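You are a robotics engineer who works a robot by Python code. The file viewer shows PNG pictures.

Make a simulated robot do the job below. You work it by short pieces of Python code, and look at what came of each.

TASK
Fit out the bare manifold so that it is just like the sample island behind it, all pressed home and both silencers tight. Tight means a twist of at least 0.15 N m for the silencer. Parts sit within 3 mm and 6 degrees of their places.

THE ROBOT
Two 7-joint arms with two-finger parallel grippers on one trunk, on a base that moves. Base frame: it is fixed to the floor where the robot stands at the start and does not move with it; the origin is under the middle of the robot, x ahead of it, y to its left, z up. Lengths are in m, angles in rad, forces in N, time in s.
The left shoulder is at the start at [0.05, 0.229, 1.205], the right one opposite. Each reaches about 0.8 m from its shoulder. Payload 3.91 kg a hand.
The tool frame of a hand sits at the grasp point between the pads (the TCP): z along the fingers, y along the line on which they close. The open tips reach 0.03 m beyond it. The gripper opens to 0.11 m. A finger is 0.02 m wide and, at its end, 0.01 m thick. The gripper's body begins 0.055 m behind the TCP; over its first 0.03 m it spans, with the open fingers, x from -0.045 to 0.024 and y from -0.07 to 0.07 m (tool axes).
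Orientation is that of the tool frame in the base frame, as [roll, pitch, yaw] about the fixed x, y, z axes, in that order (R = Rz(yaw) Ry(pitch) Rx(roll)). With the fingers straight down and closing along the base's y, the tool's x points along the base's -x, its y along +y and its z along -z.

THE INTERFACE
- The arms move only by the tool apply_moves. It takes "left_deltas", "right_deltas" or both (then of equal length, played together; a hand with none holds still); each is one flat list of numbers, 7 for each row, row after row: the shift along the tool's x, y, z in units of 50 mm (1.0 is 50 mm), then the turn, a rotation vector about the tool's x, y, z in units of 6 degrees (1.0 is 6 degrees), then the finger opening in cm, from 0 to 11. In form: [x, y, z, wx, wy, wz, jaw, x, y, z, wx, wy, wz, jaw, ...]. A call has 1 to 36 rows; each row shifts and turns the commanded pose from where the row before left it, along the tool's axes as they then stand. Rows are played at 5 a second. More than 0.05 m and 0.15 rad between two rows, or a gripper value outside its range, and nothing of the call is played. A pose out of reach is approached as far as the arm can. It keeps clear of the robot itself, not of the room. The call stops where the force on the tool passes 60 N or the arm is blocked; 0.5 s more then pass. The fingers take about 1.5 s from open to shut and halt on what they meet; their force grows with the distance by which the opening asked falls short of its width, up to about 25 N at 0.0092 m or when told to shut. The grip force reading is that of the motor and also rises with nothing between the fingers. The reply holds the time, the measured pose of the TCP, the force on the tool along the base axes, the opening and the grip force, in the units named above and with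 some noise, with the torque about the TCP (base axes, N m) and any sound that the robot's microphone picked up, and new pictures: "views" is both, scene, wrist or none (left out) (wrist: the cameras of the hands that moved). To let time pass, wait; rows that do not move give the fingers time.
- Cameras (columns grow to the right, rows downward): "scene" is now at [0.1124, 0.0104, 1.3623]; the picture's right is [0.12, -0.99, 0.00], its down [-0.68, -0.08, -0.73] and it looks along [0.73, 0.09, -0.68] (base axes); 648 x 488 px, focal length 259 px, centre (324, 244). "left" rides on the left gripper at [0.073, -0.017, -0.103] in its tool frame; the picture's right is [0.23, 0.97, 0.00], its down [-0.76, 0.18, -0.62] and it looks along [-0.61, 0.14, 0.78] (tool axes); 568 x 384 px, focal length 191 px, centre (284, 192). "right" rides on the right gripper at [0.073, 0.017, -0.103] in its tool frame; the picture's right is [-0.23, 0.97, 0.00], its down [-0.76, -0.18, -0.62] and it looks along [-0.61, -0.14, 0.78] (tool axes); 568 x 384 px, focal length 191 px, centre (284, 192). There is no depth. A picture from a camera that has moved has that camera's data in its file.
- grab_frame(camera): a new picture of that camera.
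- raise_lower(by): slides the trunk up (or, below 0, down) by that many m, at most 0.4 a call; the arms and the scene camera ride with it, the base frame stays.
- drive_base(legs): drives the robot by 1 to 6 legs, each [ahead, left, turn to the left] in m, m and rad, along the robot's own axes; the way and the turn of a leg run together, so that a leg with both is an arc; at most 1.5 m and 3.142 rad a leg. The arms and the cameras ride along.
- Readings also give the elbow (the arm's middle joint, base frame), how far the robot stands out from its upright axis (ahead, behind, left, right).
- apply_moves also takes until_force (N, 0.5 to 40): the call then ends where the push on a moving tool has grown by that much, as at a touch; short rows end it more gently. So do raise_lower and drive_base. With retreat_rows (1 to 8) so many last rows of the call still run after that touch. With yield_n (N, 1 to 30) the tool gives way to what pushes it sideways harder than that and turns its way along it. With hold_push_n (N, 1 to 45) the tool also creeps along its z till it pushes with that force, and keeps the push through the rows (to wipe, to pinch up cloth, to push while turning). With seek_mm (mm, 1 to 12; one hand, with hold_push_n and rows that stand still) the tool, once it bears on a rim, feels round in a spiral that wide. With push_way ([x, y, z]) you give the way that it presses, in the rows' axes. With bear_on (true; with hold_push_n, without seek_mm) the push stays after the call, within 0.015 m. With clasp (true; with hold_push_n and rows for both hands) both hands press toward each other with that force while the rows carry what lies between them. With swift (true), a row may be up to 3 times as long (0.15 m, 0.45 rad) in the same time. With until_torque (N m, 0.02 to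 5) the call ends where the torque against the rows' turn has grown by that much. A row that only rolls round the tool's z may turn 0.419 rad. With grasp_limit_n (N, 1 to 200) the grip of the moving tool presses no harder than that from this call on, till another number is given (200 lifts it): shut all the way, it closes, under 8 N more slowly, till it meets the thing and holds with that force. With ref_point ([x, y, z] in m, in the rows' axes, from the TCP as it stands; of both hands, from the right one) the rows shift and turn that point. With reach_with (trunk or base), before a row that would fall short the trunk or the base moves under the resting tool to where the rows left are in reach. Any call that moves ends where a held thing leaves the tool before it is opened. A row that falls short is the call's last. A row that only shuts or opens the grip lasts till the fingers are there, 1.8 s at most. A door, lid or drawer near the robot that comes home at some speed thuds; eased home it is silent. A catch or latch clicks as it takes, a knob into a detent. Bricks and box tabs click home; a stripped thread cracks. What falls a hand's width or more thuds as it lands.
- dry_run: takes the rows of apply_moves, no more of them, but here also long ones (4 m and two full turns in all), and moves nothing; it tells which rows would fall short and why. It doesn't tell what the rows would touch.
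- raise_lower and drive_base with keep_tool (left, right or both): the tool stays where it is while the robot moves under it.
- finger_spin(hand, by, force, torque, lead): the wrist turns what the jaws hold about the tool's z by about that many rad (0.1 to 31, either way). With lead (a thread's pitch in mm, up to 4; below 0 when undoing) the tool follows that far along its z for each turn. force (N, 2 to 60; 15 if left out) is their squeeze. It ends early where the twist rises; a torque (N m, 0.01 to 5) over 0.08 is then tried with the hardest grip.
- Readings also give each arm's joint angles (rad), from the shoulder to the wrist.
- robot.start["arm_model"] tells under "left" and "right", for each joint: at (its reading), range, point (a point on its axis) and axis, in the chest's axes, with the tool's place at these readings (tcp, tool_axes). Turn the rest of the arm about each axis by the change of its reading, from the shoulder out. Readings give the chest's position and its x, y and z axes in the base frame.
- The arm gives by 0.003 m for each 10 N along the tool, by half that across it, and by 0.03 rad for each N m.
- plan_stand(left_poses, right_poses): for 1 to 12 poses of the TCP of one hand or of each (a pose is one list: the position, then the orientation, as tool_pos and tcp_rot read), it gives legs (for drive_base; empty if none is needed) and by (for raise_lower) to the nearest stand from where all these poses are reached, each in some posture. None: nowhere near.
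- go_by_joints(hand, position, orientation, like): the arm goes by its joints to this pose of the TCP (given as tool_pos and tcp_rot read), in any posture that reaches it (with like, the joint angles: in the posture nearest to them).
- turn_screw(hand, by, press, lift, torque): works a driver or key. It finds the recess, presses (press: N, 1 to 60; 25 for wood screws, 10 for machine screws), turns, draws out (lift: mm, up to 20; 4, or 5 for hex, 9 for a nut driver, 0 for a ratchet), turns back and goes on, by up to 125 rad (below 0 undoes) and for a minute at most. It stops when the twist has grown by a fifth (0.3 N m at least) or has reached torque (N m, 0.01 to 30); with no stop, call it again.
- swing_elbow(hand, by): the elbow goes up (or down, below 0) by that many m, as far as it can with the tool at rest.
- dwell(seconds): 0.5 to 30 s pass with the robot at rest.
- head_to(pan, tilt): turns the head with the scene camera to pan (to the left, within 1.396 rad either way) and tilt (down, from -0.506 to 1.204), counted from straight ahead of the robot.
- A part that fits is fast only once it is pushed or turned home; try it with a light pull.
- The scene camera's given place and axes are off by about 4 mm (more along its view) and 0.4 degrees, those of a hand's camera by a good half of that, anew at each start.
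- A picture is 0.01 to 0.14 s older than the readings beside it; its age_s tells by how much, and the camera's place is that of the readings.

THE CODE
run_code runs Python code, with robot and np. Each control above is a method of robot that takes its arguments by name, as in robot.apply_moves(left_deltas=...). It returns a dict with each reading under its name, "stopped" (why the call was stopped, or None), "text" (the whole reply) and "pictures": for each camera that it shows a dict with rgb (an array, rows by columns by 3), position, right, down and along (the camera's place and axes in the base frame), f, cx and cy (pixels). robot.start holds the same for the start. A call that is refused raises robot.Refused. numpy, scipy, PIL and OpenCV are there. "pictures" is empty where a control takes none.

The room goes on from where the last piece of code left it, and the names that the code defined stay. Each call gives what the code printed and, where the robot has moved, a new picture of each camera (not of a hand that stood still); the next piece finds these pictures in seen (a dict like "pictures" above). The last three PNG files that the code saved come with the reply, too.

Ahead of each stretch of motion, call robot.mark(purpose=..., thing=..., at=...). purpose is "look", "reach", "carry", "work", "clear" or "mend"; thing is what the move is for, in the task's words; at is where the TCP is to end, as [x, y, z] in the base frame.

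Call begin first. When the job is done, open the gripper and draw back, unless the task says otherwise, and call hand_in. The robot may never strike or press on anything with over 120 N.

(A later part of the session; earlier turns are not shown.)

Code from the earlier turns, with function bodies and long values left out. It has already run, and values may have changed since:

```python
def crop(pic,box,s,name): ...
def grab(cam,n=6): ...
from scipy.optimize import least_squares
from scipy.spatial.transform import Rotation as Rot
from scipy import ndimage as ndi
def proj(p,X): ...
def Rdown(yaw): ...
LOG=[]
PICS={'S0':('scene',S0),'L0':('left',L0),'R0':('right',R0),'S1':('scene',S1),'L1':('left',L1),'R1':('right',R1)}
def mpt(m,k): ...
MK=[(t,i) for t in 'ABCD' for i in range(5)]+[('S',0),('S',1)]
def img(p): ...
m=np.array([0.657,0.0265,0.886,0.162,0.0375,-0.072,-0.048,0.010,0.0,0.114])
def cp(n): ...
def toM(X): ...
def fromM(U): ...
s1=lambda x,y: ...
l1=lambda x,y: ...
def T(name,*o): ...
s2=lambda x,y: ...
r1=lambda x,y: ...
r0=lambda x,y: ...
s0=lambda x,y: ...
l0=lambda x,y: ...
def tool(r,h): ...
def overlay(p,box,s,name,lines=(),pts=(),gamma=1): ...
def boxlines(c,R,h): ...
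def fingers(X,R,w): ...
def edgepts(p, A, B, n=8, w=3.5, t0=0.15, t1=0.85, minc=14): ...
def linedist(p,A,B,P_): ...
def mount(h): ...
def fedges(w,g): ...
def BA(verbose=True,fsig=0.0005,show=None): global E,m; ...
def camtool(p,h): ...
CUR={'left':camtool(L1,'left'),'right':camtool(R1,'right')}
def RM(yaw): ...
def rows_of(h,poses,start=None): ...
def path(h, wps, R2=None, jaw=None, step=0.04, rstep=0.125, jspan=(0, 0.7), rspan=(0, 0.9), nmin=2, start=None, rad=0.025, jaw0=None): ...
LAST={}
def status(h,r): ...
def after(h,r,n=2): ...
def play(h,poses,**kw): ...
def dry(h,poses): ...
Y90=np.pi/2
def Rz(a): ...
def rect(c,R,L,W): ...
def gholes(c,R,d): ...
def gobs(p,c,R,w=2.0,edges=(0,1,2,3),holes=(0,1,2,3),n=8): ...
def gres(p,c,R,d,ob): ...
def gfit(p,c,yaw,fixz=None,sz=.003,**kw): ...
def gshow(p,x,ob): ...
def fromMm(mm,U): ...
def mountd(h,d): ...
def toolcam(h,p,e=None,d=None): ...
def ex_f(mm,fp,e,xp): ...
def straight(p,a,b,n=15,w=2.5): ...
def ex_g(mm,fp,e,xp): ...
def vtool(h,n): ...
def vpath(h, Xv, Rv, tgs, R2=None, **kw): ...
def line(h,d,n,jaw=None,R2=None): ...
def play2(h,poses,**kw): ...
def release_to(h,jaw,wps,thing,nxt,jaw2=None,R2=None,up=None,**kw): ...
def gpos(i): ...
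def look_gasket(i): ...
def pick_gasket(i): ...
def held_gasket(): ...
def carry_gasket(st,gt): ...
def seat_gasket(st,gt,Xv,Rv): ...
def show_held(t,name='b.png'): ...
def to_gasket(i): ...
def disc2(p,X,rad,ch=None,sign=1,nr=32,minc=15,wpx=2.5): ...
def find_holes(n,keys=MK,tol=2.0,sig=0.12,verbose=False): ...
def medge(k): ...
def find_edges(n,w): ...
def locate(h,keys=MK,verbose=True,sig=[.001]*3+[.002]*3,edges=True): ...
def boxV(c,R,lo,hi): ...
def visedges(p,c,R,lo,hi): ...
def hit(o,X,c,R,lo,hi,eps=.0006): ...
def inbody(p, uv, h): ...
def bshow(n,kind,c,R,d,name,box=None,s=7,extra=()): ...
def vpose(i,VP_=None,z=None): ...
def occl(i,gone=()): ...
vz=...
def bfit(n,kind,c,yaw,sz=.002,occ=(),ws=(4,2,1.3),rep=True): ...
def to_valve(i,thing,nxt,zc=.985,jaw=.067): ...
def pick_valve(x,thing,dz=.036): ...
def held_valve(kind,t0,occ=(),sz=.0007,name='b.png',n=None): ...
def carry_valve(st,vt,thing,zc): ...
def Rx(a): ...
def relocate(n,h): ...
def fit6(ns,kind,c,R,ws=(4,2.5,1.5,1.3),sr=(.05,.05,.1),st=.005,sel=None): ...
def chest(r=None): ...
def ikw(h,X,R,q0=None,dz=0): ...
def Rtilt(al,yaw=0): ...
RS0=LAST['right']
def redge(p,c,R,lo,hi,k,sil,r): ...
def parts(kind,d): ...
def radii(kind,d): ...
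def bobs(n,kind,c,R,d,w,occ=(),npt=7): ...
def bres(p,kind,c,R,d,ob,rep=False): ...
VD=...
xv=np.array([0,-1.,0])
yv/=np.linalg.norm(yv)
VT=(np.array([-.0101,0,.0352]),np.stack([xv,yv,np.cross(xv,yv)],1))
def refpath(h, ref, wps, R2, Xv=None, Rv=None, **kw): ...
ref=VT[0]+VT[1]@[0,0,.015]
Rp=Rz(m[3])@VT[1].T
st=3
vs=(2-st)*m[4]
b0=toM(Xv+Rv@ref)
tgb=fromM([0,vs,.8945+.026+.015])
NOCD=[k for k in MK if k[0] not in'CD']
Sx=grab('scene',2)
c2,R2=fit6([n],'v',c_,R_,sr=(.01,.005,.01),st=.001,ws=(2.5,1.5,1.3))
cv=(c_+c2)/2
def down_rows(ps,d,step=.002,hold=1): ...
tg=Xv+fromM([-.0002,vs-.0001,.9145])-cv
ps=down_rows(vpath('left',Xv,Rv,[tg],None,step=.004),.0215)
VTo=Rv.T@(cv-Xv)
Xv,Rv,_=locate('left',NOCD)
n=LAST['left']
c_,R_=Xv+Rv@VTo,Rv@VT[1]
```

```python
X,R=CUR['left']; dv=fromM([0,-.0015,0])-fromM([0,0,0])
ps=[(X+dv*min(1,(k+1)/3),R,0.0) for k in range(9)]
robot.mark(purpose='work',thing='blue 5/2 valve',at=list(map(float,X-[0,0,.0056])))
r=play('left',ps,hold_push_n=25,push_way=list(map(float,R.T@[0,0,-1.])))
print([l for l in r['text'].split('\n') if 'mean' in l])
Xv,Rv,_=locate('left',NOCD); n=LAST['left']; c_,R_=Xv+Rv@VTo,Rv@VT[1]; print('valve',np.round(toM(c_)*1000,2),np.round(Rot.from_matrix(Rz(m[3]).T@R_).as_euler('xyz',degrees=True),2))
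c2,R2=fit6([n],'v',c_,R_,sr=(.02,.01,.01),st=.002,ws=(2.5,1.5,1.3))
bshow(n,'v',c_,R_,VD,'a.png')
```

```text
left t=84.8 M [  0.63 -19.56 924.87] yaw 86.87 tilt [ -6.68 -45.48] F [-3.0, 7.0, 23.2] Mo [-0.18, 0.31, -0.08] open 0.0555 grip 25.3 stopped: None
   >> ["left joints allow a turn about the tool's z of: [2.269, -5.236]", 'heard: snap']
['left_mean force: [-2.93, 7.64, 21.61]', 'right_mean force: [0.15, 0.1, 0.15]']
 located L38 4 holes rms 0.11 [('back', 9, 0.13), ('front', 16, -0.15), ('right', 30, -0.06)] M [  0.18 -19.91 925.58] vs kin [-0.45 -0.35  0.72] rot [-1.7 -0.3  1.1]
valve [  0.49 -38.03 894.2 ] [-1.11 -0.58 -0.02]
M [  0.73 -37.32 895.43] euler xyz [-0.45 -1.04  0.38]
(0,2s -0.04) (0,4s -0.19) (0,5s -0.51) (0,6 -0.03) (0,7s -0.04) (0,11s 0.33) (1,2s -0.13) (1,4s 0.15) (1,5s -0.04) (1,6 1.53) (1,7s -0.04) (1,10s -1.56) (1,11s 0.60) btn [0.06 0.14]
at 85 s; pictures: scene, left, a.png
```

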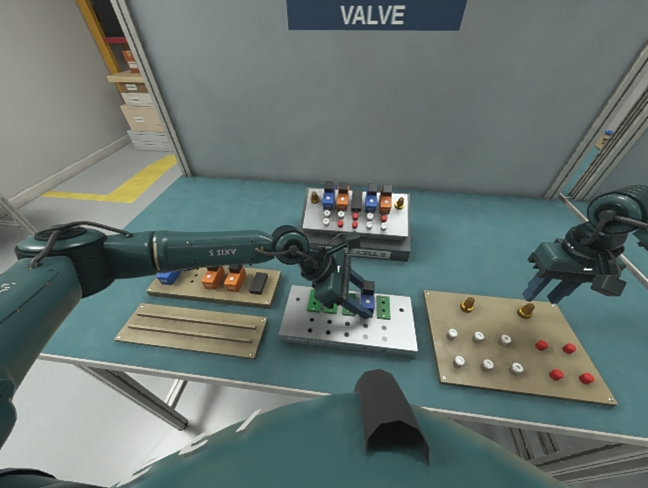

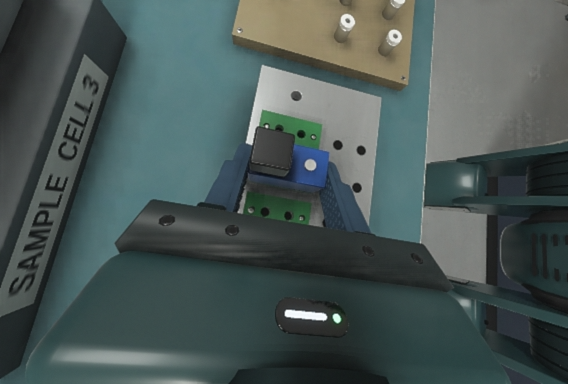

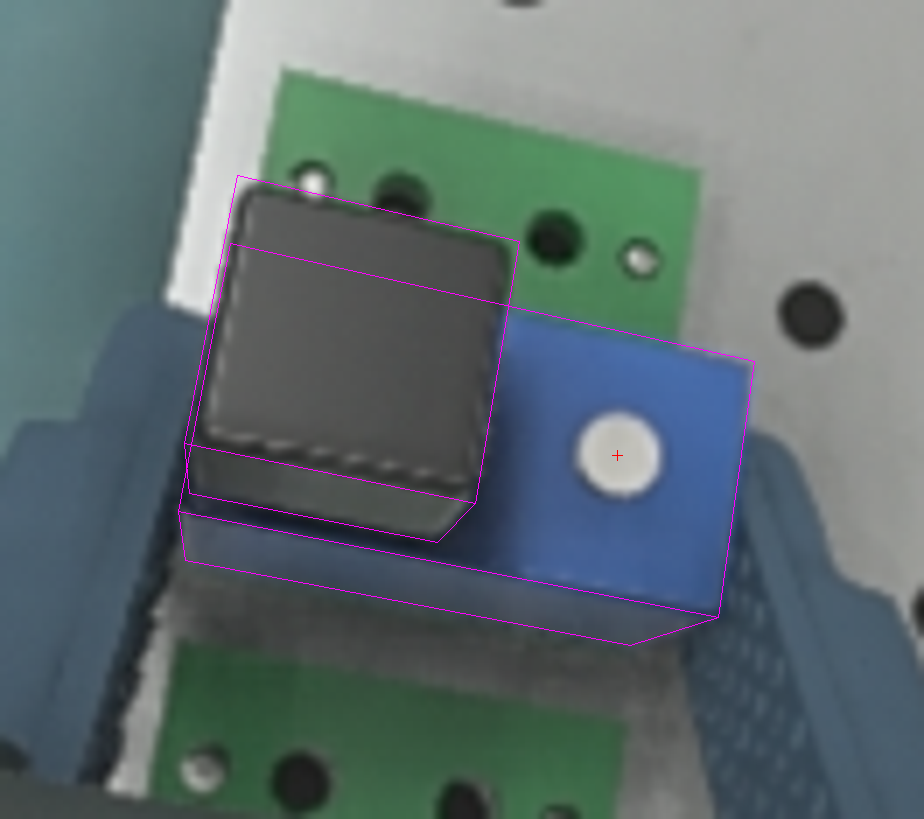

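```python
u0=toM(CUR['left'][0]); g=toM(vpose(4)[0])
n_,r=release_to('left',.068,[fromM([u0[0],u0[1]+.035,1.0]),fromM([g[0],g[1],1.0]),fromM([g[0],g[1],vz+.046])],'blue 5/2 valve','second blue 5/2 valve',R2=RM(Y90),jaw2=.072,rad=.035,rspan=(.1,.7))
print('aim',np.round(g*1000,1))
relocate(n_,'left'); c2,R2=fit6([n_],'v',fromM([0,vs,.8945]),Rz(m[3]),sr=(.02,.01,.01),st=.002,ws=(2.5,1.5,1.3)); bshow(n_,'v',c2,R2,VD,'a.png')
Sx=grab('scene',2); PICS['S7']=('scene',Sx); crop(Sx,(270,170,430,365),7,'b.png')
```

```text
left t=86.2 M [  0.65 -19.63 925.2 ] yaw 86.88 tilt [ -6.6  -45.52] F [0.4, -0.5, 0.8] Mo [-0.01, 0.0, 0.04] open 0.0675 grip 0.0 stopped: None
   >> ["left joints allow a turn about the tool's z of: [2.269, -5.236]"]
left t=90.4 M [ 32.64 432.33 918.26] yaw 90.19 tilt [0.24 0.99] F [0.2, -0.1, -0.3] Mo [-0.01, 0.01, 0.01] open 0.0709 grip 0.1 stopped: None
   >> ["left joints allow a turn about the tool's z of: [1.745, -4.189]"]
aim [ 35.1 434.6 878.4]
 located L39 4 holes rms 0.22 [('back', 12, 0.06), ('front', 13, -0.21), ('right', 30, -0.07)] M [  0.01 -19.95 925.85] vs kin [ -32.62 -452.28    7.6 ] rot [-1.6 -1.2  2. ]
M [  0.28 -37.36 895.13] euler xyz [-0.22 -0.51  0.06]
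(0,2s -0.25) (0,4s -0.11) (0,5s 0.85) (0,6 0.17) (0,7s -0.13) (0,10s 0.11) (0,11s 0.08) (1,2s 0.08) (1,4s 0.44) (1,5s -0.03) (1,6 -0.27) (1,7s -0.15) (1,10s 0.08) (1,11s 0.74) btn [0.13 0.05]
at 90 s; pictures: scene, left, a.png, b.png
```

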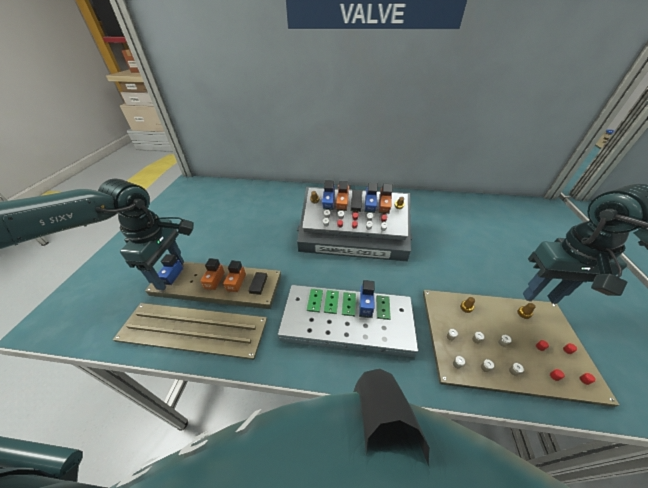

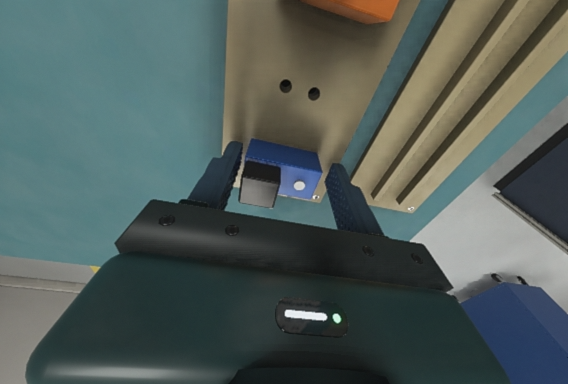

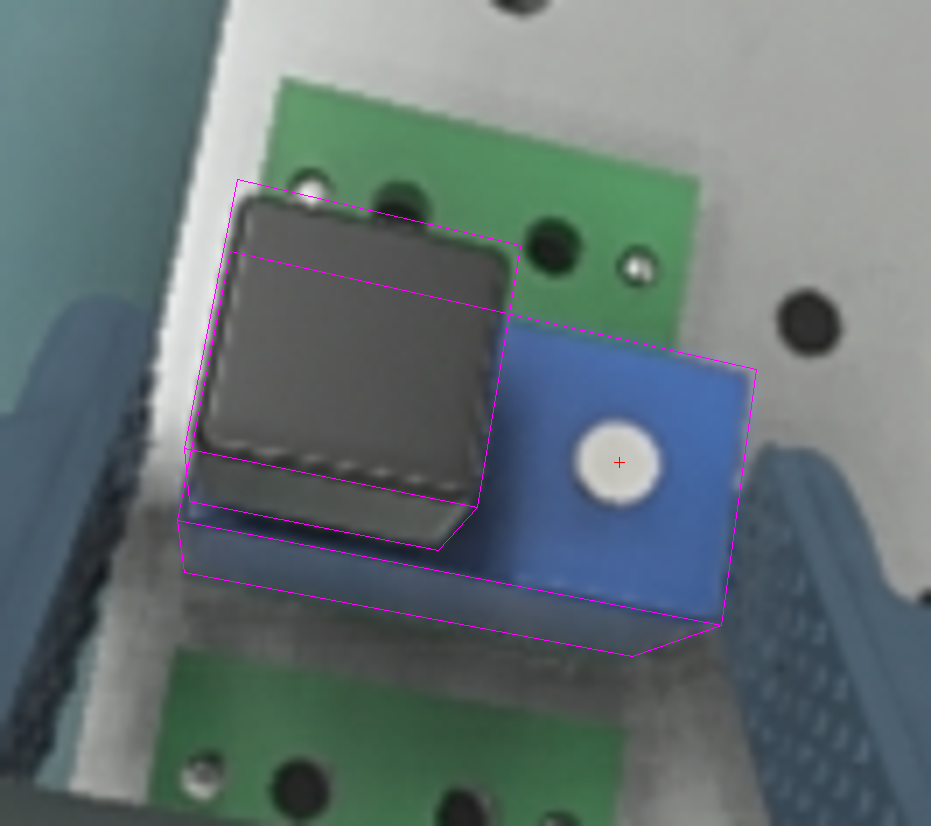

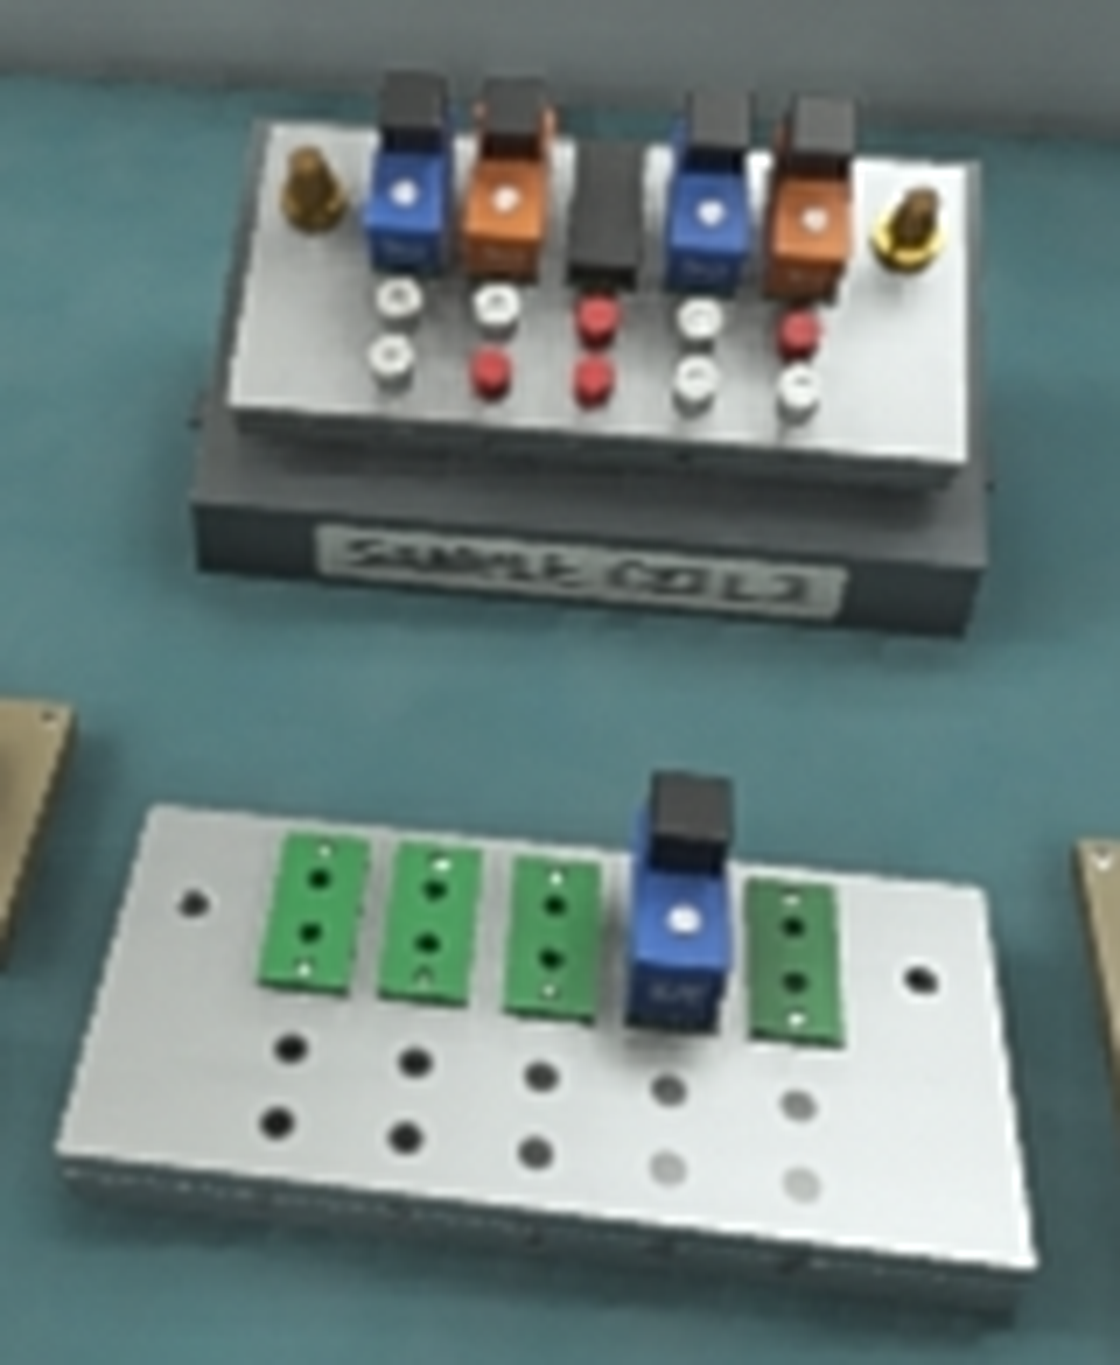

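```python
print(RS0)
crop(cp(RS0),(375,85,440,145),16,'a.png'); crop(cp('L36'),(255,0,410,85),9,'b.png'); crop(cp(RS0),(180,0,450,90),6,'c.png')
```

```text
R33
at 90 s; pictures: a.png, b.png, c.png
```

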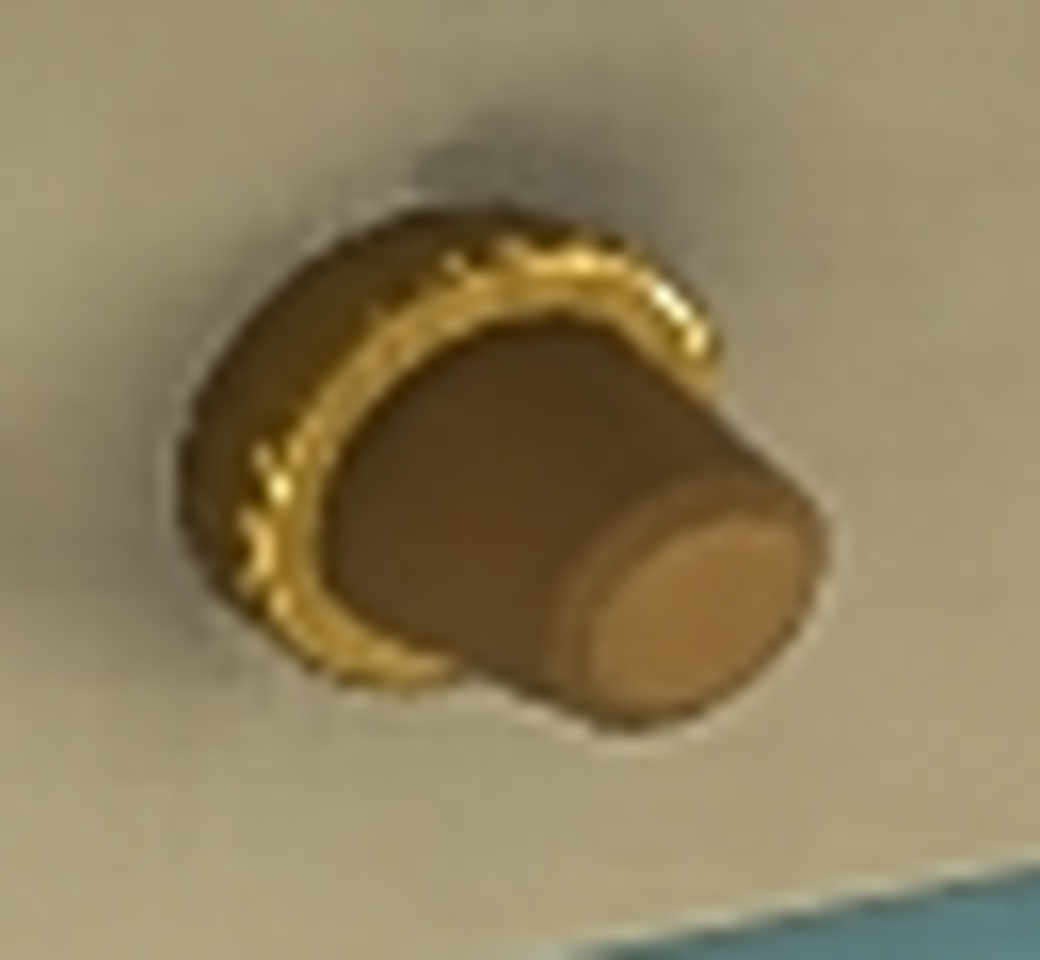

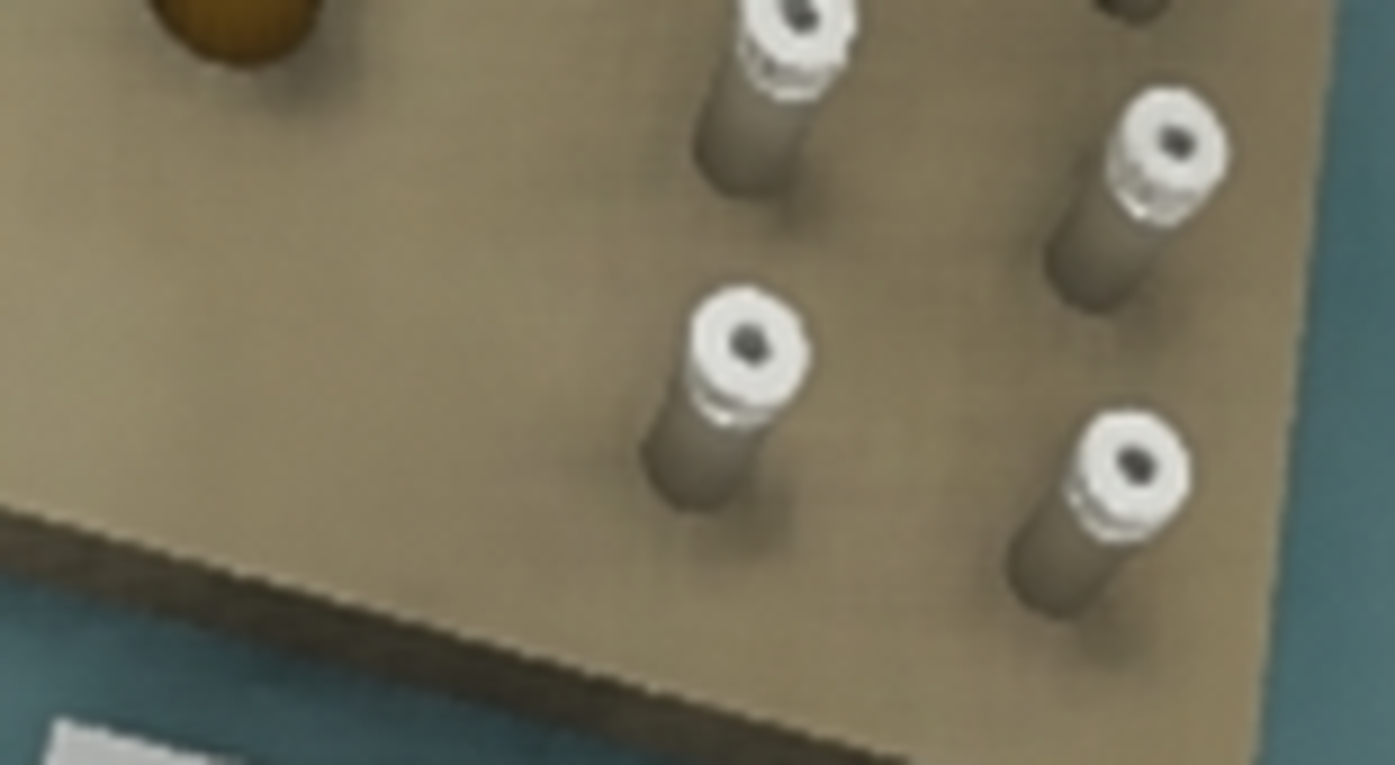

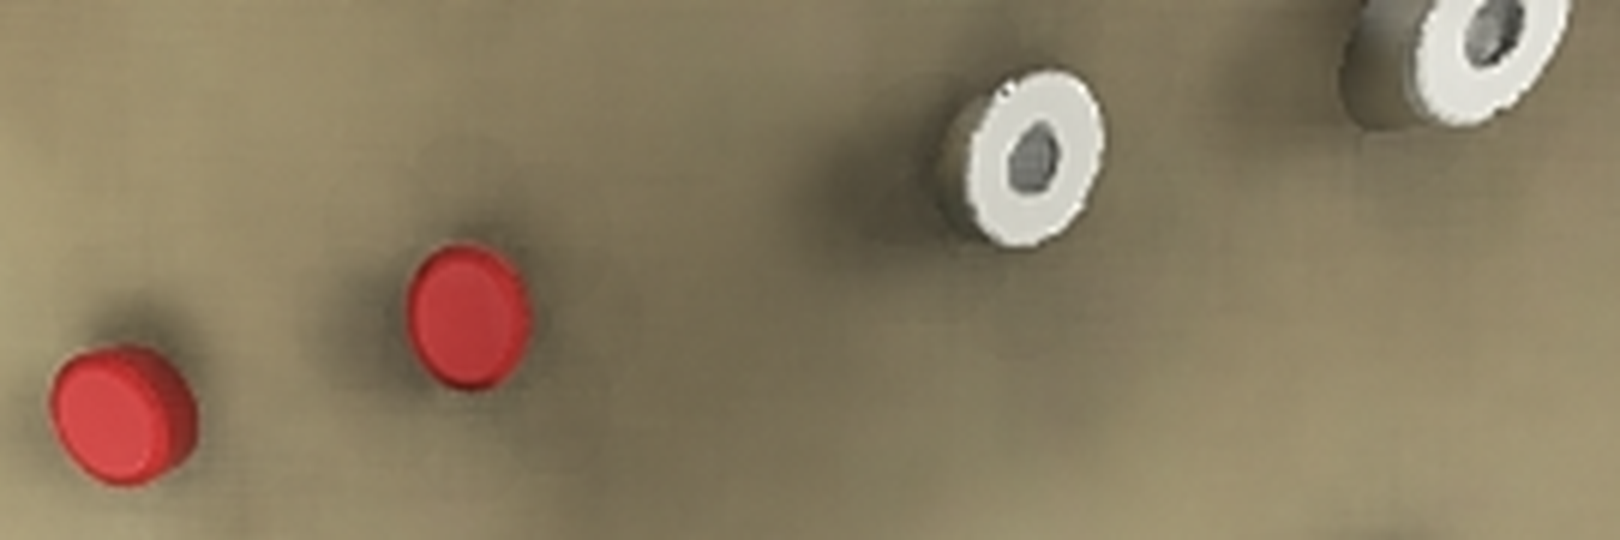

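```python
def edge1(p,c,nn,w,minc=12):
    g=img(p); t=np.array([-nn[1],nn[0]]); s=np.arange(-w-2.0,w+2.01,.1)
    P_=c+s[:,None,None]*nn+np.array([-.4,0,.4])[None,:,None]*t
    if P_[...,0].min()<1 or P_[...,1].min()<1 or P_[...,0].max()>g.shape[1]-1 or P_[...,1].max()>g.shape[0]-1: return None
    pr=np.stack([ndi.map_coordinates(g[...,k],[P_[...,1]-.5,P_[...,0]-.5],order=1).mean(1) for k in range(3)],1)
    gr=np.linalg.norm(ndi.gaussian_filter1d(pr,4,axis=0,order=1),axis=1); gr[abs(s)>w]=0; i=np.argmax(gr)
    if abs(s[i])>w-.15: return None
    lo,hi=pr[max(i-17,0):i-11].mean(0),pr[i+12:i+18].mean(0); d=hi-lo
    if np.linalg.norm(d)<minc: return None
    return c+(s[i]+1.15-((pr[i-11:i+12]-lo)@d/(d@d)).sum()*.1)*nn
# rings: (z, r, arc, weight); origin at the underside of the head
RING={'s':[[0,.010,'near',1],[.007,.010,'far',1],[.007,.0072,'near',.6],[.0265,.0053,'far',1],[.028,.004,'all',.5]],
      'w':[[0,.0066,'near',.6],[.017,.007,'far',1],[.017,.007,'near',.6],[.017,.0026,'all',.8]],
      'r':[[0,.0066,'near',1],[.013,.0066,'far',1],[.0145,.0053,'near',.5]]}
def ringpts(c,R,z,r,an): return c+np.stack([r*np.cos(an),r*np.sin(an),z+0*an],-1)@R.T
def robs(n,kind,c,R,w,occ=(),rings=None):
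    p=cp(n); h=PICS[n][0]; out=[]; q=R.T@(p['position']-c); a0=np.arctan2(q[1],q[0]); allb=list(occ); rg=RING[kind]
    if h!='scene':
        X,T_=vtool(h,n); op=PICS[n][1].get('open',.11)
        allb+=[(X,T_,[-.0118,op/2-.0016,-.06],[.0118,op/2+.016,.032]),(X,T_,[-.0118,-op/2-.016,-.06],[.0118,-op/2+.0016,.032])]
    for j,(z,r,arc,wt) in enumerate(rg):
        if rings is not None and j not in rings: continue
        an={'near':np.linspace(-1.25,1.25,13),'far':np.linspace(np.pi-1.4,np.pi+1.4,15),'all':np.arange(16)*np.pi/8}[arc]+a0
        for a in an:
            X=ringpts(c,R,z,r,np.array(a))
            if (X-p['position'])@p['along']<.02 or any(hit(p['position'],X,*b) for b in allb): continue
            L_=R.T@(X-c); hid=False
            for z2,r2,arc2,_ in rg:
                if z2>z+.003:
                    for f_ in(1,.6,.3):
                        zz=z+(z2-z)*f_; rr_=r2 if f_==1 else (min(r2,r) if kind!='s' or z>.003 or z2<.01 else 0); t=(zz-L_[2])/(q[2]-L_[2])
                        if np.linalg.norm((L_+(q-L_)*t)[:2])<rr_+(.0007 if f_==1 else -.0001) and not(arc=='near' and f_<1): hid=True
            if hid: continue
            uv=proj(p,X)
            if h!='scene' and inbody(p,uv,h): continue
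            t=proj(p,ringpts(c,R,z,r,np.array(a+.05)))-proj(p,ringpts(c,R,z,r,np.array(a-.05))); t/=np.linalg.norm(t); nn=np.array([t[1],-t[0]])
            if nn@(uv-proj(p,c+R[:,2]*z))<0: nn=-nn
            e=edge1(p,uv,nn,w)
            if e is not None: out.append((j,a,nn,e))
    if not out: return None
    return np.array([o[0] for o in out]),np.array([o[1] for o in out]),np.array([o[2] for o in out]),np.array([o[3] for o in out])
def rres(p,kind,c,R,ob,zr=None,rep=False):
    if ob is None: return np.zeros(1)
    J,A,N,Pp=ob; zr=np.array([g[:2] for g in RING[kind]]) if zr is None else zr; wt=np.array([g[3] for g in RING[kind]])
    e=((Pp-proj(p,ringpts(c,R,zr[J,0],zr[J,1],A)))*N).sum(1)
    if rep: print(' '.join('(%d: %d %.2f %.2f)'%(j,(J==j).sum(),np.median(e[J==j]),np.std(e[J==j])) for j in sorted(set(J))))
    r=e*wt[J]/.3; return r/(1+(r/1.5)**2)**.4
def rshow(n,kind,c,R,name,s=14,pad=14):
    p=cp(n); L=[]; q=R.T@(p['position']-c); a0=np.arctan2(q[1],q[0])
    for z,r,arc,_ in RING[kind]: L.append(ringpts(c,R,z,r,a0+{'near':np.linspace(-1.57,1.57,20),'far':np.linspace(1.57,4.71,20),'all':np.linspace(0,6.29,30)}[arc]))
    uv=proj(p,np.concatenate(L)); overlay(p,tuple(int(a) for a in np.r_[uv.min(0)-pad,uv.max(0)+pad]),s,name,L,gamma=.85)
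TP={'s':[[.035,-.260],[.035,-.380]],'w':[[-.095,-.21],[-.095,-.26],[-.095,-.31],[-.04,-.21],[-.04,-.26],[-.04,-.31]],'r':[[-.095,-.38],[-.095,-.43],[-.04,-.38],[-.04,-.43]]}
TZ={'s':.8755,'w':.870,'r':.8705}
def tpos(k,i): return fromM([*TP[k][i],TZ[k]])
I3=np.eye(3)
rshow('R33','s',tpos('s',0),I3,'a.png'); rshow('R33','s',tpos('s',1),I3,'b.png'); rshow('L36','w',tpos('w',3),I3,'c.png')
```

```text
at 90 s; pictures: a.png, b.png, c.png
```

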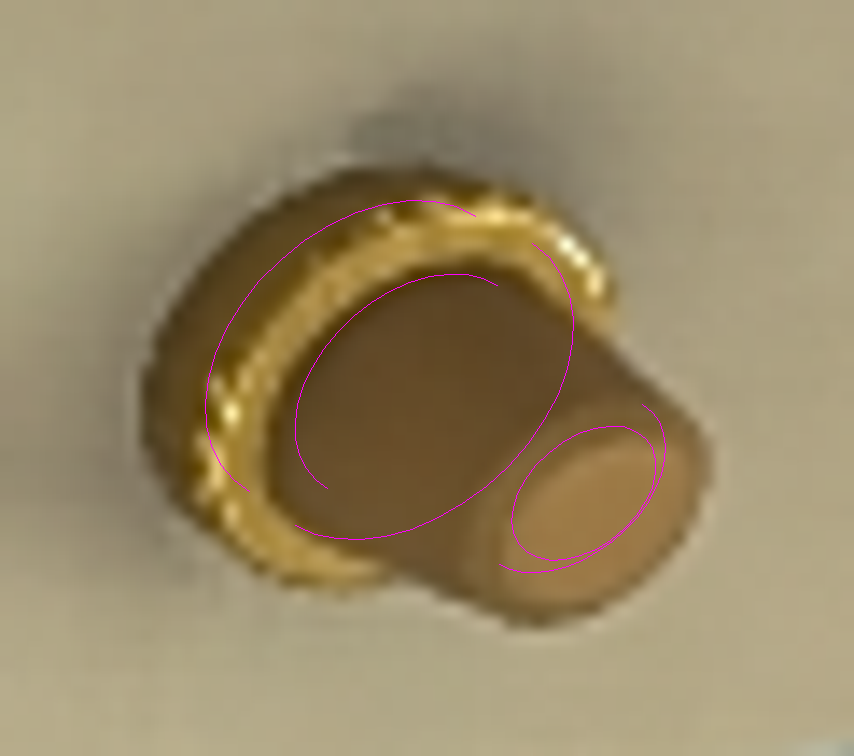

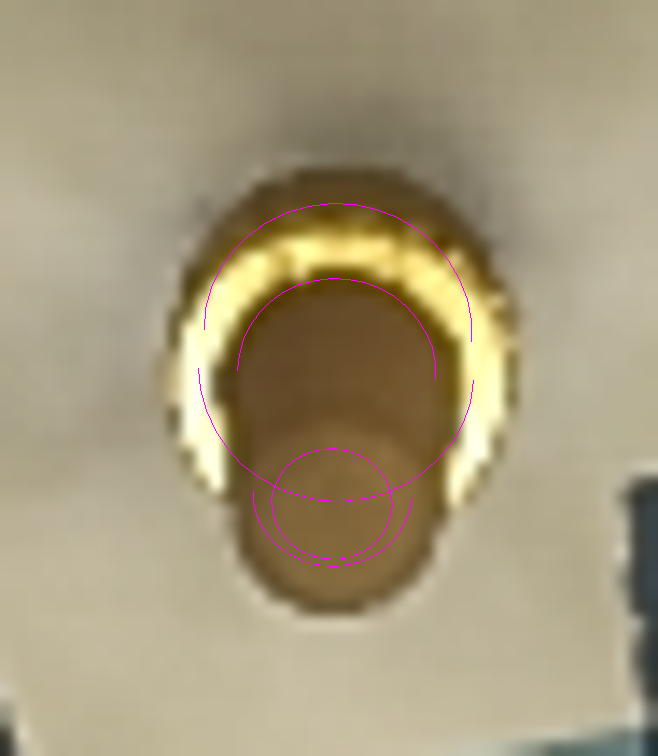

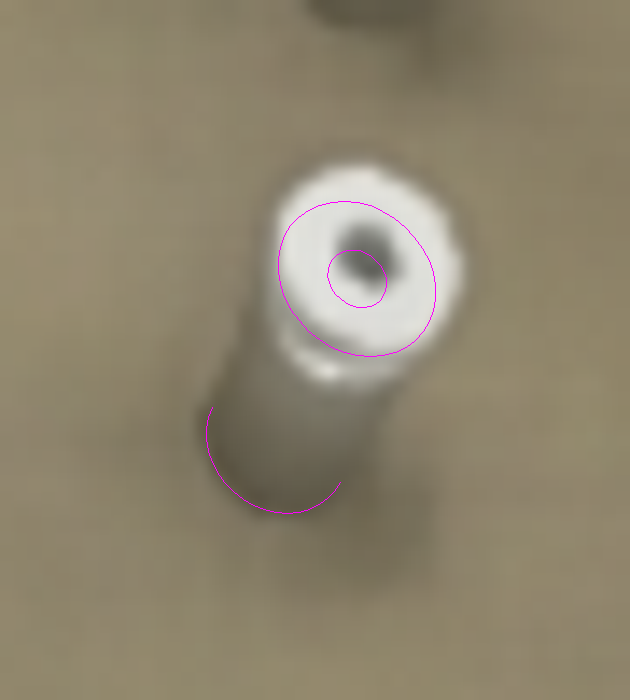

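```python
RING['s']=[[0,.0123,'near',1],[.008,.0123,'far',1],[.008,.0086,'near',.6],[.029,.007,'far',1],[.0305,.0052,'near',.4]]
RING['w']=[[0,.0068,'near',.6],[.019,.0078,'far',1],[.019,.0078,'near',.6],[.019,.0028,'all',.8]]
RING['r']=[[0,.0075,'near',1],[.014,.0075,'far',1],[.0155,.006,'near',.5]]
for n_ in('R0','R1','R4','L0','L1'): PICS[n_][1]['open']=.11
def rcal(kind,views,ws=(3.5,2,1.4,1.2),free=('R33',)):
    N=len(TP[kind]); nr=len(RING[kind]); dn={n_:np.zeros(3) for n_ in free}; P0=np.array(TP[kind])
    for w in ws:
        VO=[(n_,i,robs(n_,kind,tpos(kind,i)+dn.get(n_,0),I3,w if n_[0]!='S' and n_ not in('R0','R1','L1','L0') else min(w,1.6))) for n_ in views for i in range(N) if (tpos(kind,i)-cp(n_)['position'])@cp(n_)['along']>.03]
        VO=[v for v in VO if v[2] is not None]; cams={n_:cp(n_) for n_ in views}; zr0=np.array([g[:2] for g in RING[kind]])
        def f(x):
            zr=x[:2*nr].reshape(-1,2); tp=x[2*nr:2*nr+2*N].reshape(-1,2); z=x[2*nr+2*N]; d=dict(zip(free,x[2*nr+2*N+1:].reshape(-1,3)))
            return np.concatenate([rres(cams[n_],kind,fromM([*tp[i],z])+d.get(n_,0),I3,ob,zr)*(1 if n_[0]!='S' else .5) for n_,i,ob in VO]+[[zr[0,0]/1e-5],(zr-zr0).ravel()/.002,(tp-P0).ravel()/.001,x[2*nr+2*N+1:]/.0008,[(zr[1,0]-zr[2,0])/.0002] if kind!='r' else [0]])
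        x=least_squares(f,np.r_[zr0.ravel(),np.ravel(TP[kind]),TZ[kind],np.ravel([dn[k] for k in free])],x_scale=.001).x
        for g,a in zip(RING[kind],x[:2*nr].reshape(-1,2)): g[:2]=a
        TP[kind]=x[2*nr:2*nr+2*N].reshape(-1,2); TZ[kind]=x[2*nr+2*N]; dn=dict(zip(free,x[2*nr+2*N+1:].reshape(-1,3)))
    print(kind,np.round(np.array([g[:2] for g in RING[kind]])*1000,2).tolist(),np.round(TP[kind]*1000,2).tolist(),TZ[kind],{k:np.round(v*1000,2) for k,v in dn.items()})
    for n_,i,ob in VO:
        if n_ in free or n_=='L36': print(n_,i,end=' '); rres(cams[n_],kind,tpos(kind,i)+dn.get(n_,0),I3,ob,rep=True)
    return dn
dn=rcal('s',['R33','R1','R4','S1','S7','L1','L36'])
rshow('R33','s',tpos('s',0)+dn['R33'],I3,'a.png'); rshow('R33','s',tpos('s',1)+dn['R33'],I3,'b.png')
d2=rcal('w',['R33','R1','R4','R0','S1','S7','L1','L36','L37','L38']); rshow('L38','w',tpos('w',3),I3,'c.png')
d3=rcal('r',['R33','R1','R4','R0','S1','S7','L0'])
```

```text
s [[0.0, 12.46], [11.19, 13.07], [11.13, 8.86], [32.94, 6.85], [33.57, 7.16]] [[35.11, -259.75], [35.17, -379.72]] 0.8709395164866429 {'R33': array([ 1.01, -0.14,  0.27])}
R33 0 (0: 13 -0.04 0.09) (1: 8 0.01 0.48) (2: 13 0.28 0.16) (3: 15 0.07 0.09) (4: 11 0.22 0.17)
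R33 1 (0: 11 -0.06 0.14) (1: 5 -0.91 0.22) (2: 13 0.16 0.09) (3: 15 -0.04 0.06) (4: 11 0.01 0.14)
L36 0 (0: 10 0.16 0.16)
w [[0.0, 7.45], [18.96, 7.76], [18.71, 7.89], [18.89, 2.8]] [[-95.02, -209.53], [-94.95, -259.62], [-94.81, -309.63], [-40.0, -209.64], [-39.87, -259.72], [-39.81, -309.67]] 0.8705900809907825 {'R33': array([ 1.08,  0.04, -0.18])}
R33 4 (0: 9 0.05 0.07) (1: 8 -0.13 0.18) (2: 8 -0.27 0.14) (3: 11 0.48 0.20)
R33 5 (0: 10 0.25 0.39) (1: 15 -0.05 0.17) (2: 13 -0.19 0.27) (3: 15 0.31 0.24)
L36 0 (0: 13 -0.09 0.06) (1: 15 -0.04 0.13) (2: 13 0.04 0.21) (3: 16 -0.20 0.09)
L36 1 (0: 13 0.03 0.06) (1: 15 -0.07 0.08) (2: 13 -0.31 0.31) (3: 16 -0.22 0.23)
L36 3 (0: 13 0.06 0.09) (1: 15 0.00 0.08) (2: 13 0.09 0.22) (3: 16 -0.16 0.08)
L36 4 (0: 13 0.03 0.30) (1: 2 0.05 0.05) (2: 10 0.12 0.16) (3: 1 -0.36 0.00)
r [[-0.0, 7.59], [14.03, 7.7], [15.67, 7.87]] [[-94.9, -380.05], [-94.88, -430.08], [-39.8, -380.05], [-39.82, -430.06]] 0.8704683964512164 {'R33': array([1.01, 0.18, 0.5 ])}
R33 2 (0: 5 -0.42 0.31) (1: 13 -0.02 0.12) (2: 13 0.03 0.49)
R33 3 (0: 13 0.05 0.07) (1: 15 0.07 0.08) (2: 13 0.19 0.29)
at 90 s; pictures: a.png, b.png, c.png
```

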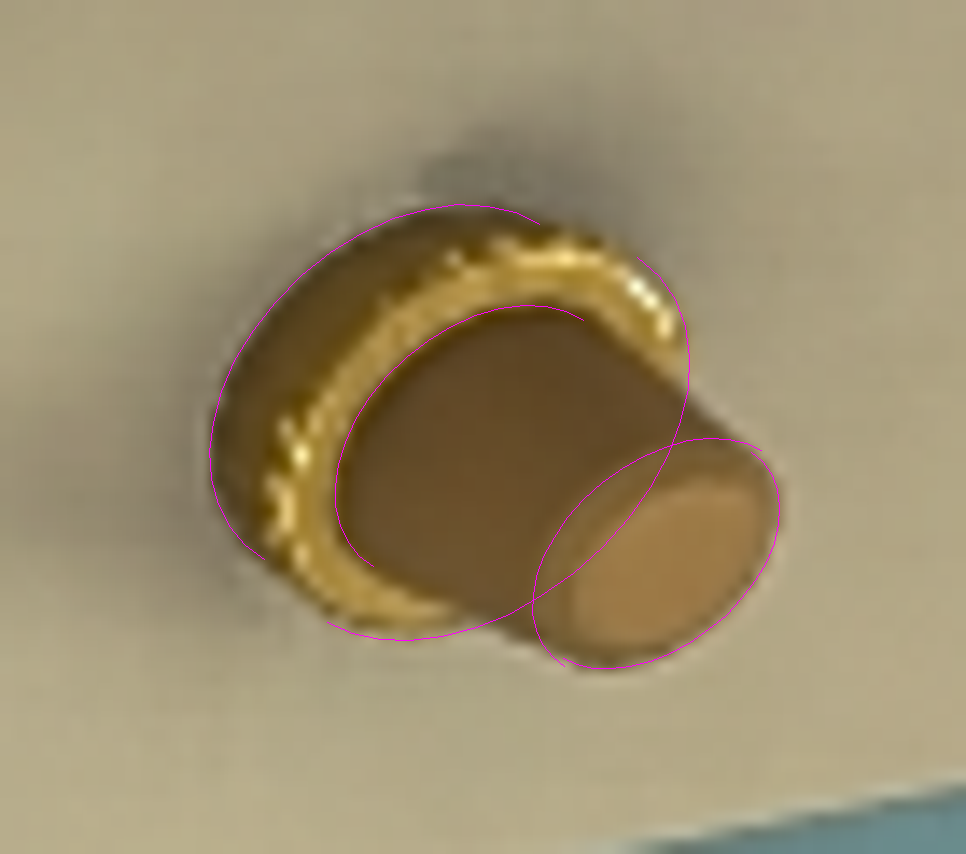

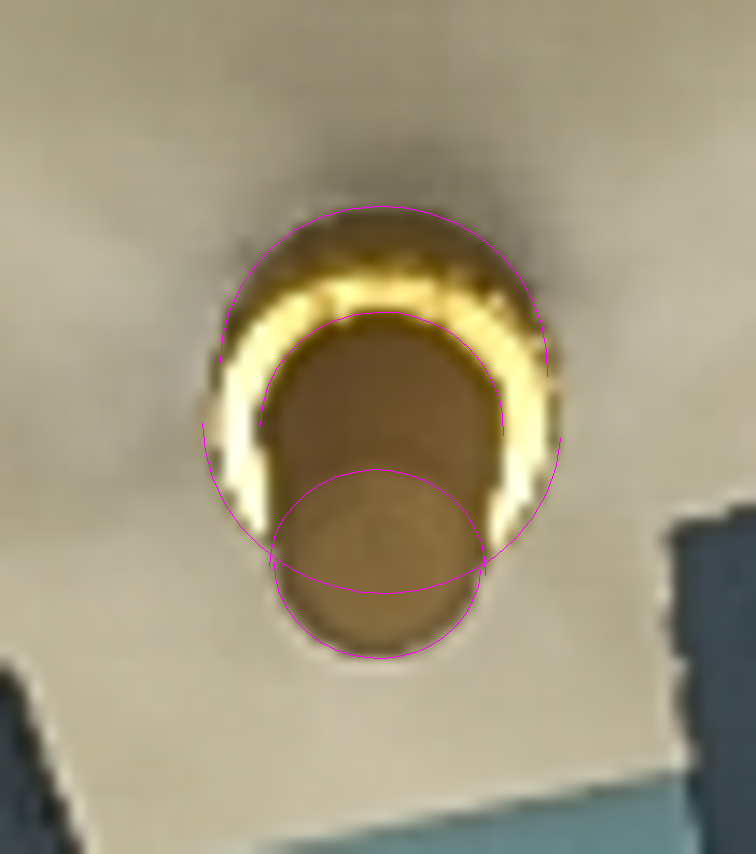

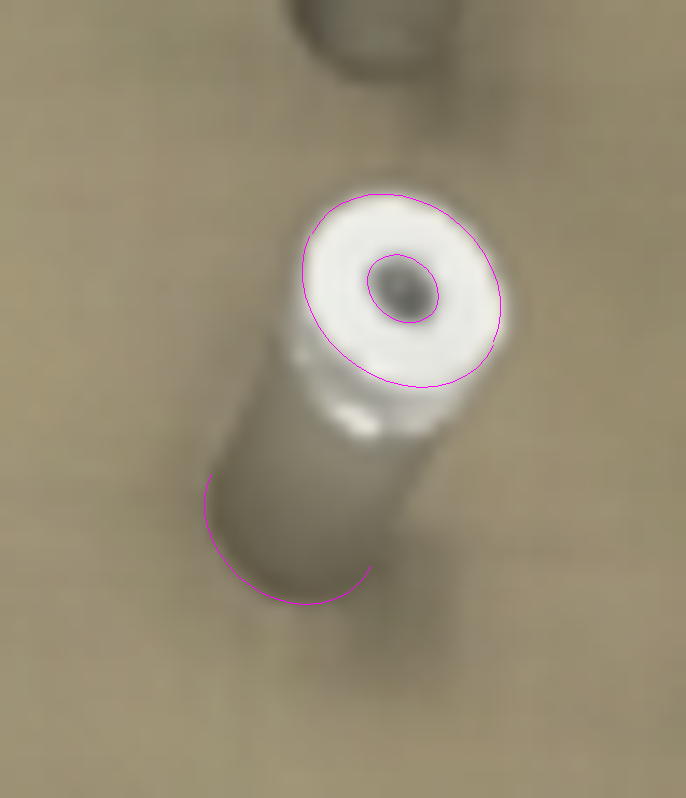

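```python
RING['s']=[[0,.01246,'near',1],[.0108,.0125,'far',.3],[.0111,.0088,'near',.6],[.0329,.00685,'far',1],[.0335,.0071,'near',.3]]
def rfit(n,kind,c,R=I3,sz=.001,sxy=.005,ws=(3.5,2,1.3),occ=(),rep=True,rings=None):
    x=np.array(c,float); p=cp(n)
    for w in ws:
        ob=robs(n,kind,x,R,w,occ,rings); x=least_squares(lambda x:np.r_[rres(p,kind,x,R,ob),(x-c)/[sxy,sxy,sz]],x,x_scale=.001).x
    if rep: print('  %s M'%kind,np.round(toM(x)*1000,2),end=' '); rres(p,kind,x,R,ob,rep=True)
    return x
p=grab('right',2); p['open']=LOG[-1]['right_opening']; PICS['R33b']=('right',p); LAST['right']='R33b'; CUR['right']=camtool(p,'right'); print(np.round(toM(CUR['right'][0])*1000,2))
x=rfit('R33b','s',tpos('s',1))
tg=x+[0,0,.0385]
robot.mark(purpose='reach',thing='silencer',at=list(map(float,tg)))
r=play('right',path('right',[tg],RM(0),step=.02))
x=rfit(LAST['right'],'s',x); X,R=CUR['right']; print('in tool',R.T@(x-X)*1000); rshow(LAST['right'],'s',x,I3,'a.png',s=10,pad=30)
```

```text
[  33.81 -378.07  961.81]
  s M [  35.97 -378.87  871.12] (0: 13 -0.07 0.46) (1: 7 -0.61 0.50) (2: 13 0.23 0.08) (3: 15 0.02 0.07) (4: 11 -0.04 0.18)
right t=91.6 M [  36.45 -379.41  910.12] yaw -0.22 tilt [0.15 0.06] F [-0.4, 0.5, 0.4] Mo [0.0, 0.0, 0.0] open 0.0358 grip 0.0 stopped: None
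   >> ["right joints allow a turn about the tool's z of: [5.585, -0.349]"]
  s M [  36.37 -379.66  870.79] (0: 13 -0.04 0.28) (1: 8 -0.44 0.60) (2: 10 0.34 0.34) (3: 15 -0.01 0.05) (4: 9 0.10 0.19)
in tool [-0.0218 -0.3098 39.3317]
at 92 s; pictures: scene, right, a.png
```

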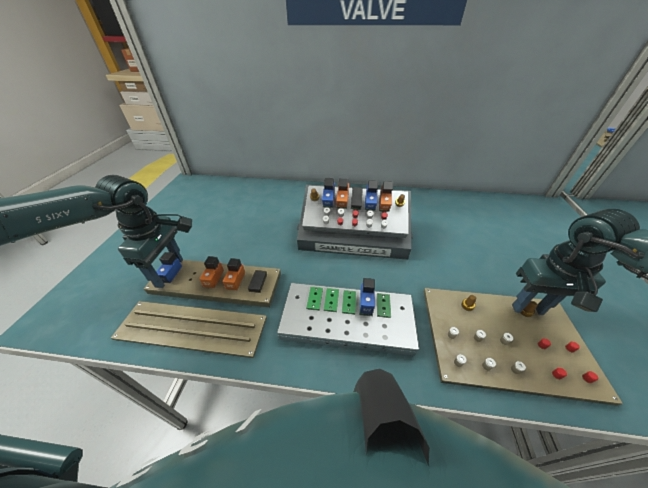

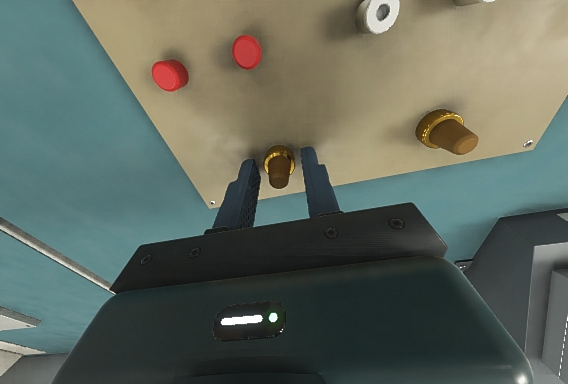

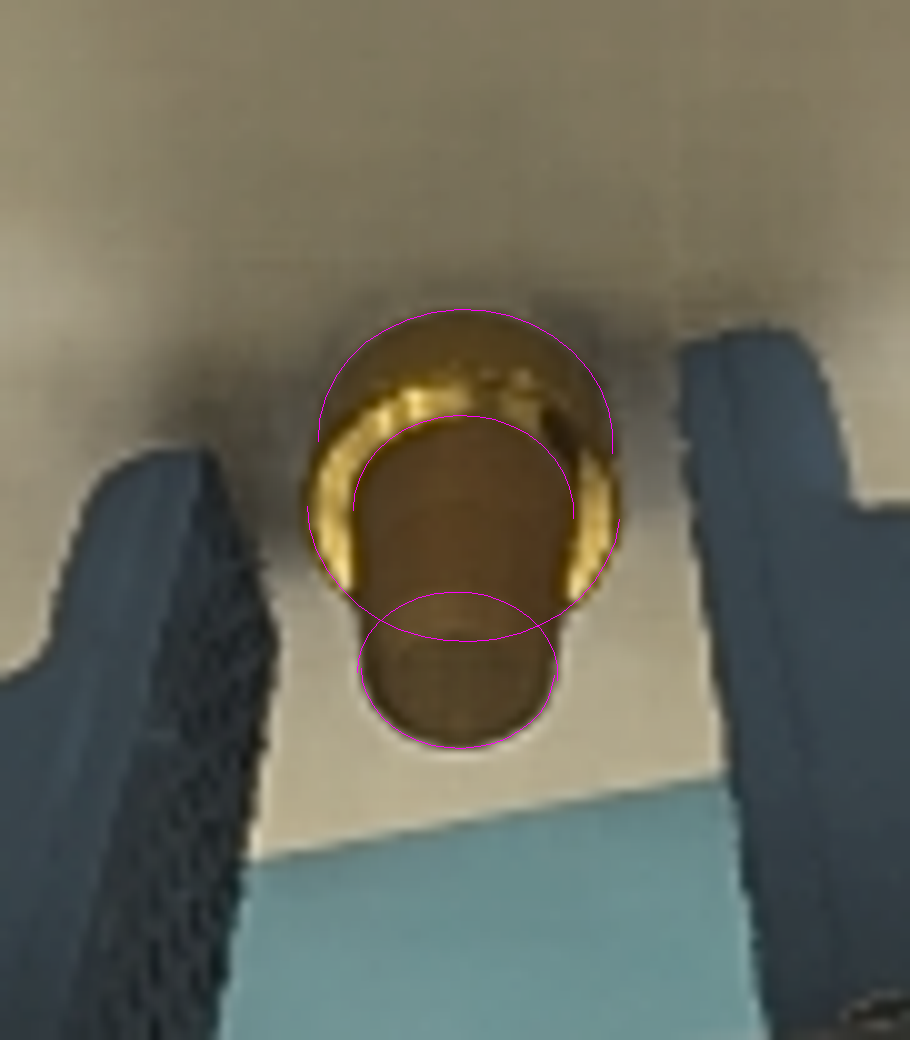

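```python
def grip_round(x,kind,thing,dz,force,jaw):
    tg=x+[0,0,dz]; ps=path('right',[tg],RM(0),step=.008,jaw=jaw,nmin=2); ps.append((ps[-1][0],ps[-1][1],0.0))
    robot.mark(purpose='reach',thing=thing,at=list(map(float,tg)))
    r=play('right',ps,grasp_limit_n=force); return held_round(kind,np.array([0,0,dz]),upright=True)
def held_round(kind,t0,upright=False,name='a.png',sz=.0006,rings=None):
    n=LAST['right']; X,R=vtool('right',n); Ro=I3 if upright else R@Rdown(0).T
    x=rfit(n,kind,X+R@t0,Ro,sz=sz,ws=(2.2,1.5,1.2),rings=rings); t=R.T@(x-X); print('in tool',t*1000); rshow(n,kind,x,Ro,name,s=10,pad=28); return t
stt=grip_round(x,'s','silencer',.036,22,.032)
assert .022<LOG[-1]['right_opening']<.027
u0=toM(CUR['right'][0]); tg=fromM([0,m[9],m[2]+.018+stt[2]])
ps=path('right',[fromM([u0[0],u0[1],.955]),fromM([-.02,-.15,.985]),fromM([-.055,-.04,.985]),fromM([0,m[9],.975]),tg],RM(0),rad=.03,step=.038)
print(len(ps)); 
for X_,R_,j in ps: print(np.round(toM(X_)*1000),end=' ')
dry('right',ps)
```

```text
right t=92.6 M [  36.93 -379.48  907.37] yaw 0.35 tilt [-0.2   0.21] F [1.8, 0.1, 0.0] Mo [-0.01, 0.01, -0.01] open 0.024 grip 20.2 stopped: None
   >> ["right joints allow a turn about the tool's z of: [5.585, -0.349]"]
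  s M [  37.23 -379.67  870.95] (0: 10 -0.15 0.31) (1: 1 0.48 0.00) (2: 11 0.27 0.20) (3: 15 0.00 0.10) (4: 2 -0.14 0.33)
in tool [-0.1511 -0.2985 36.419 ]
21
[  37. -379.  918.] [  37. -379.  934.] [  35. -370.  951.] [  29. -348.  959.] [  23. -322.  963.] [  15. -292.  966.] [   7. -260.  971.] [  -1. -227.  975.] [  -9. -192.  979.] [ -19. -157.  984.] [ -29. -121.  985.] [-40. -86. 985.] [-50. -51. 985.] [-47. -17. 983.] [-36.  14. 981.] [-25.  43. 980.] [-16.  69. 978.] [ -8.  91. 976.] [ -1. 109. 969.] [  0. 113. 954.] [  0. 113. 943.] every row is in reach
at 93 s; pictures: scene, right, a.png
```

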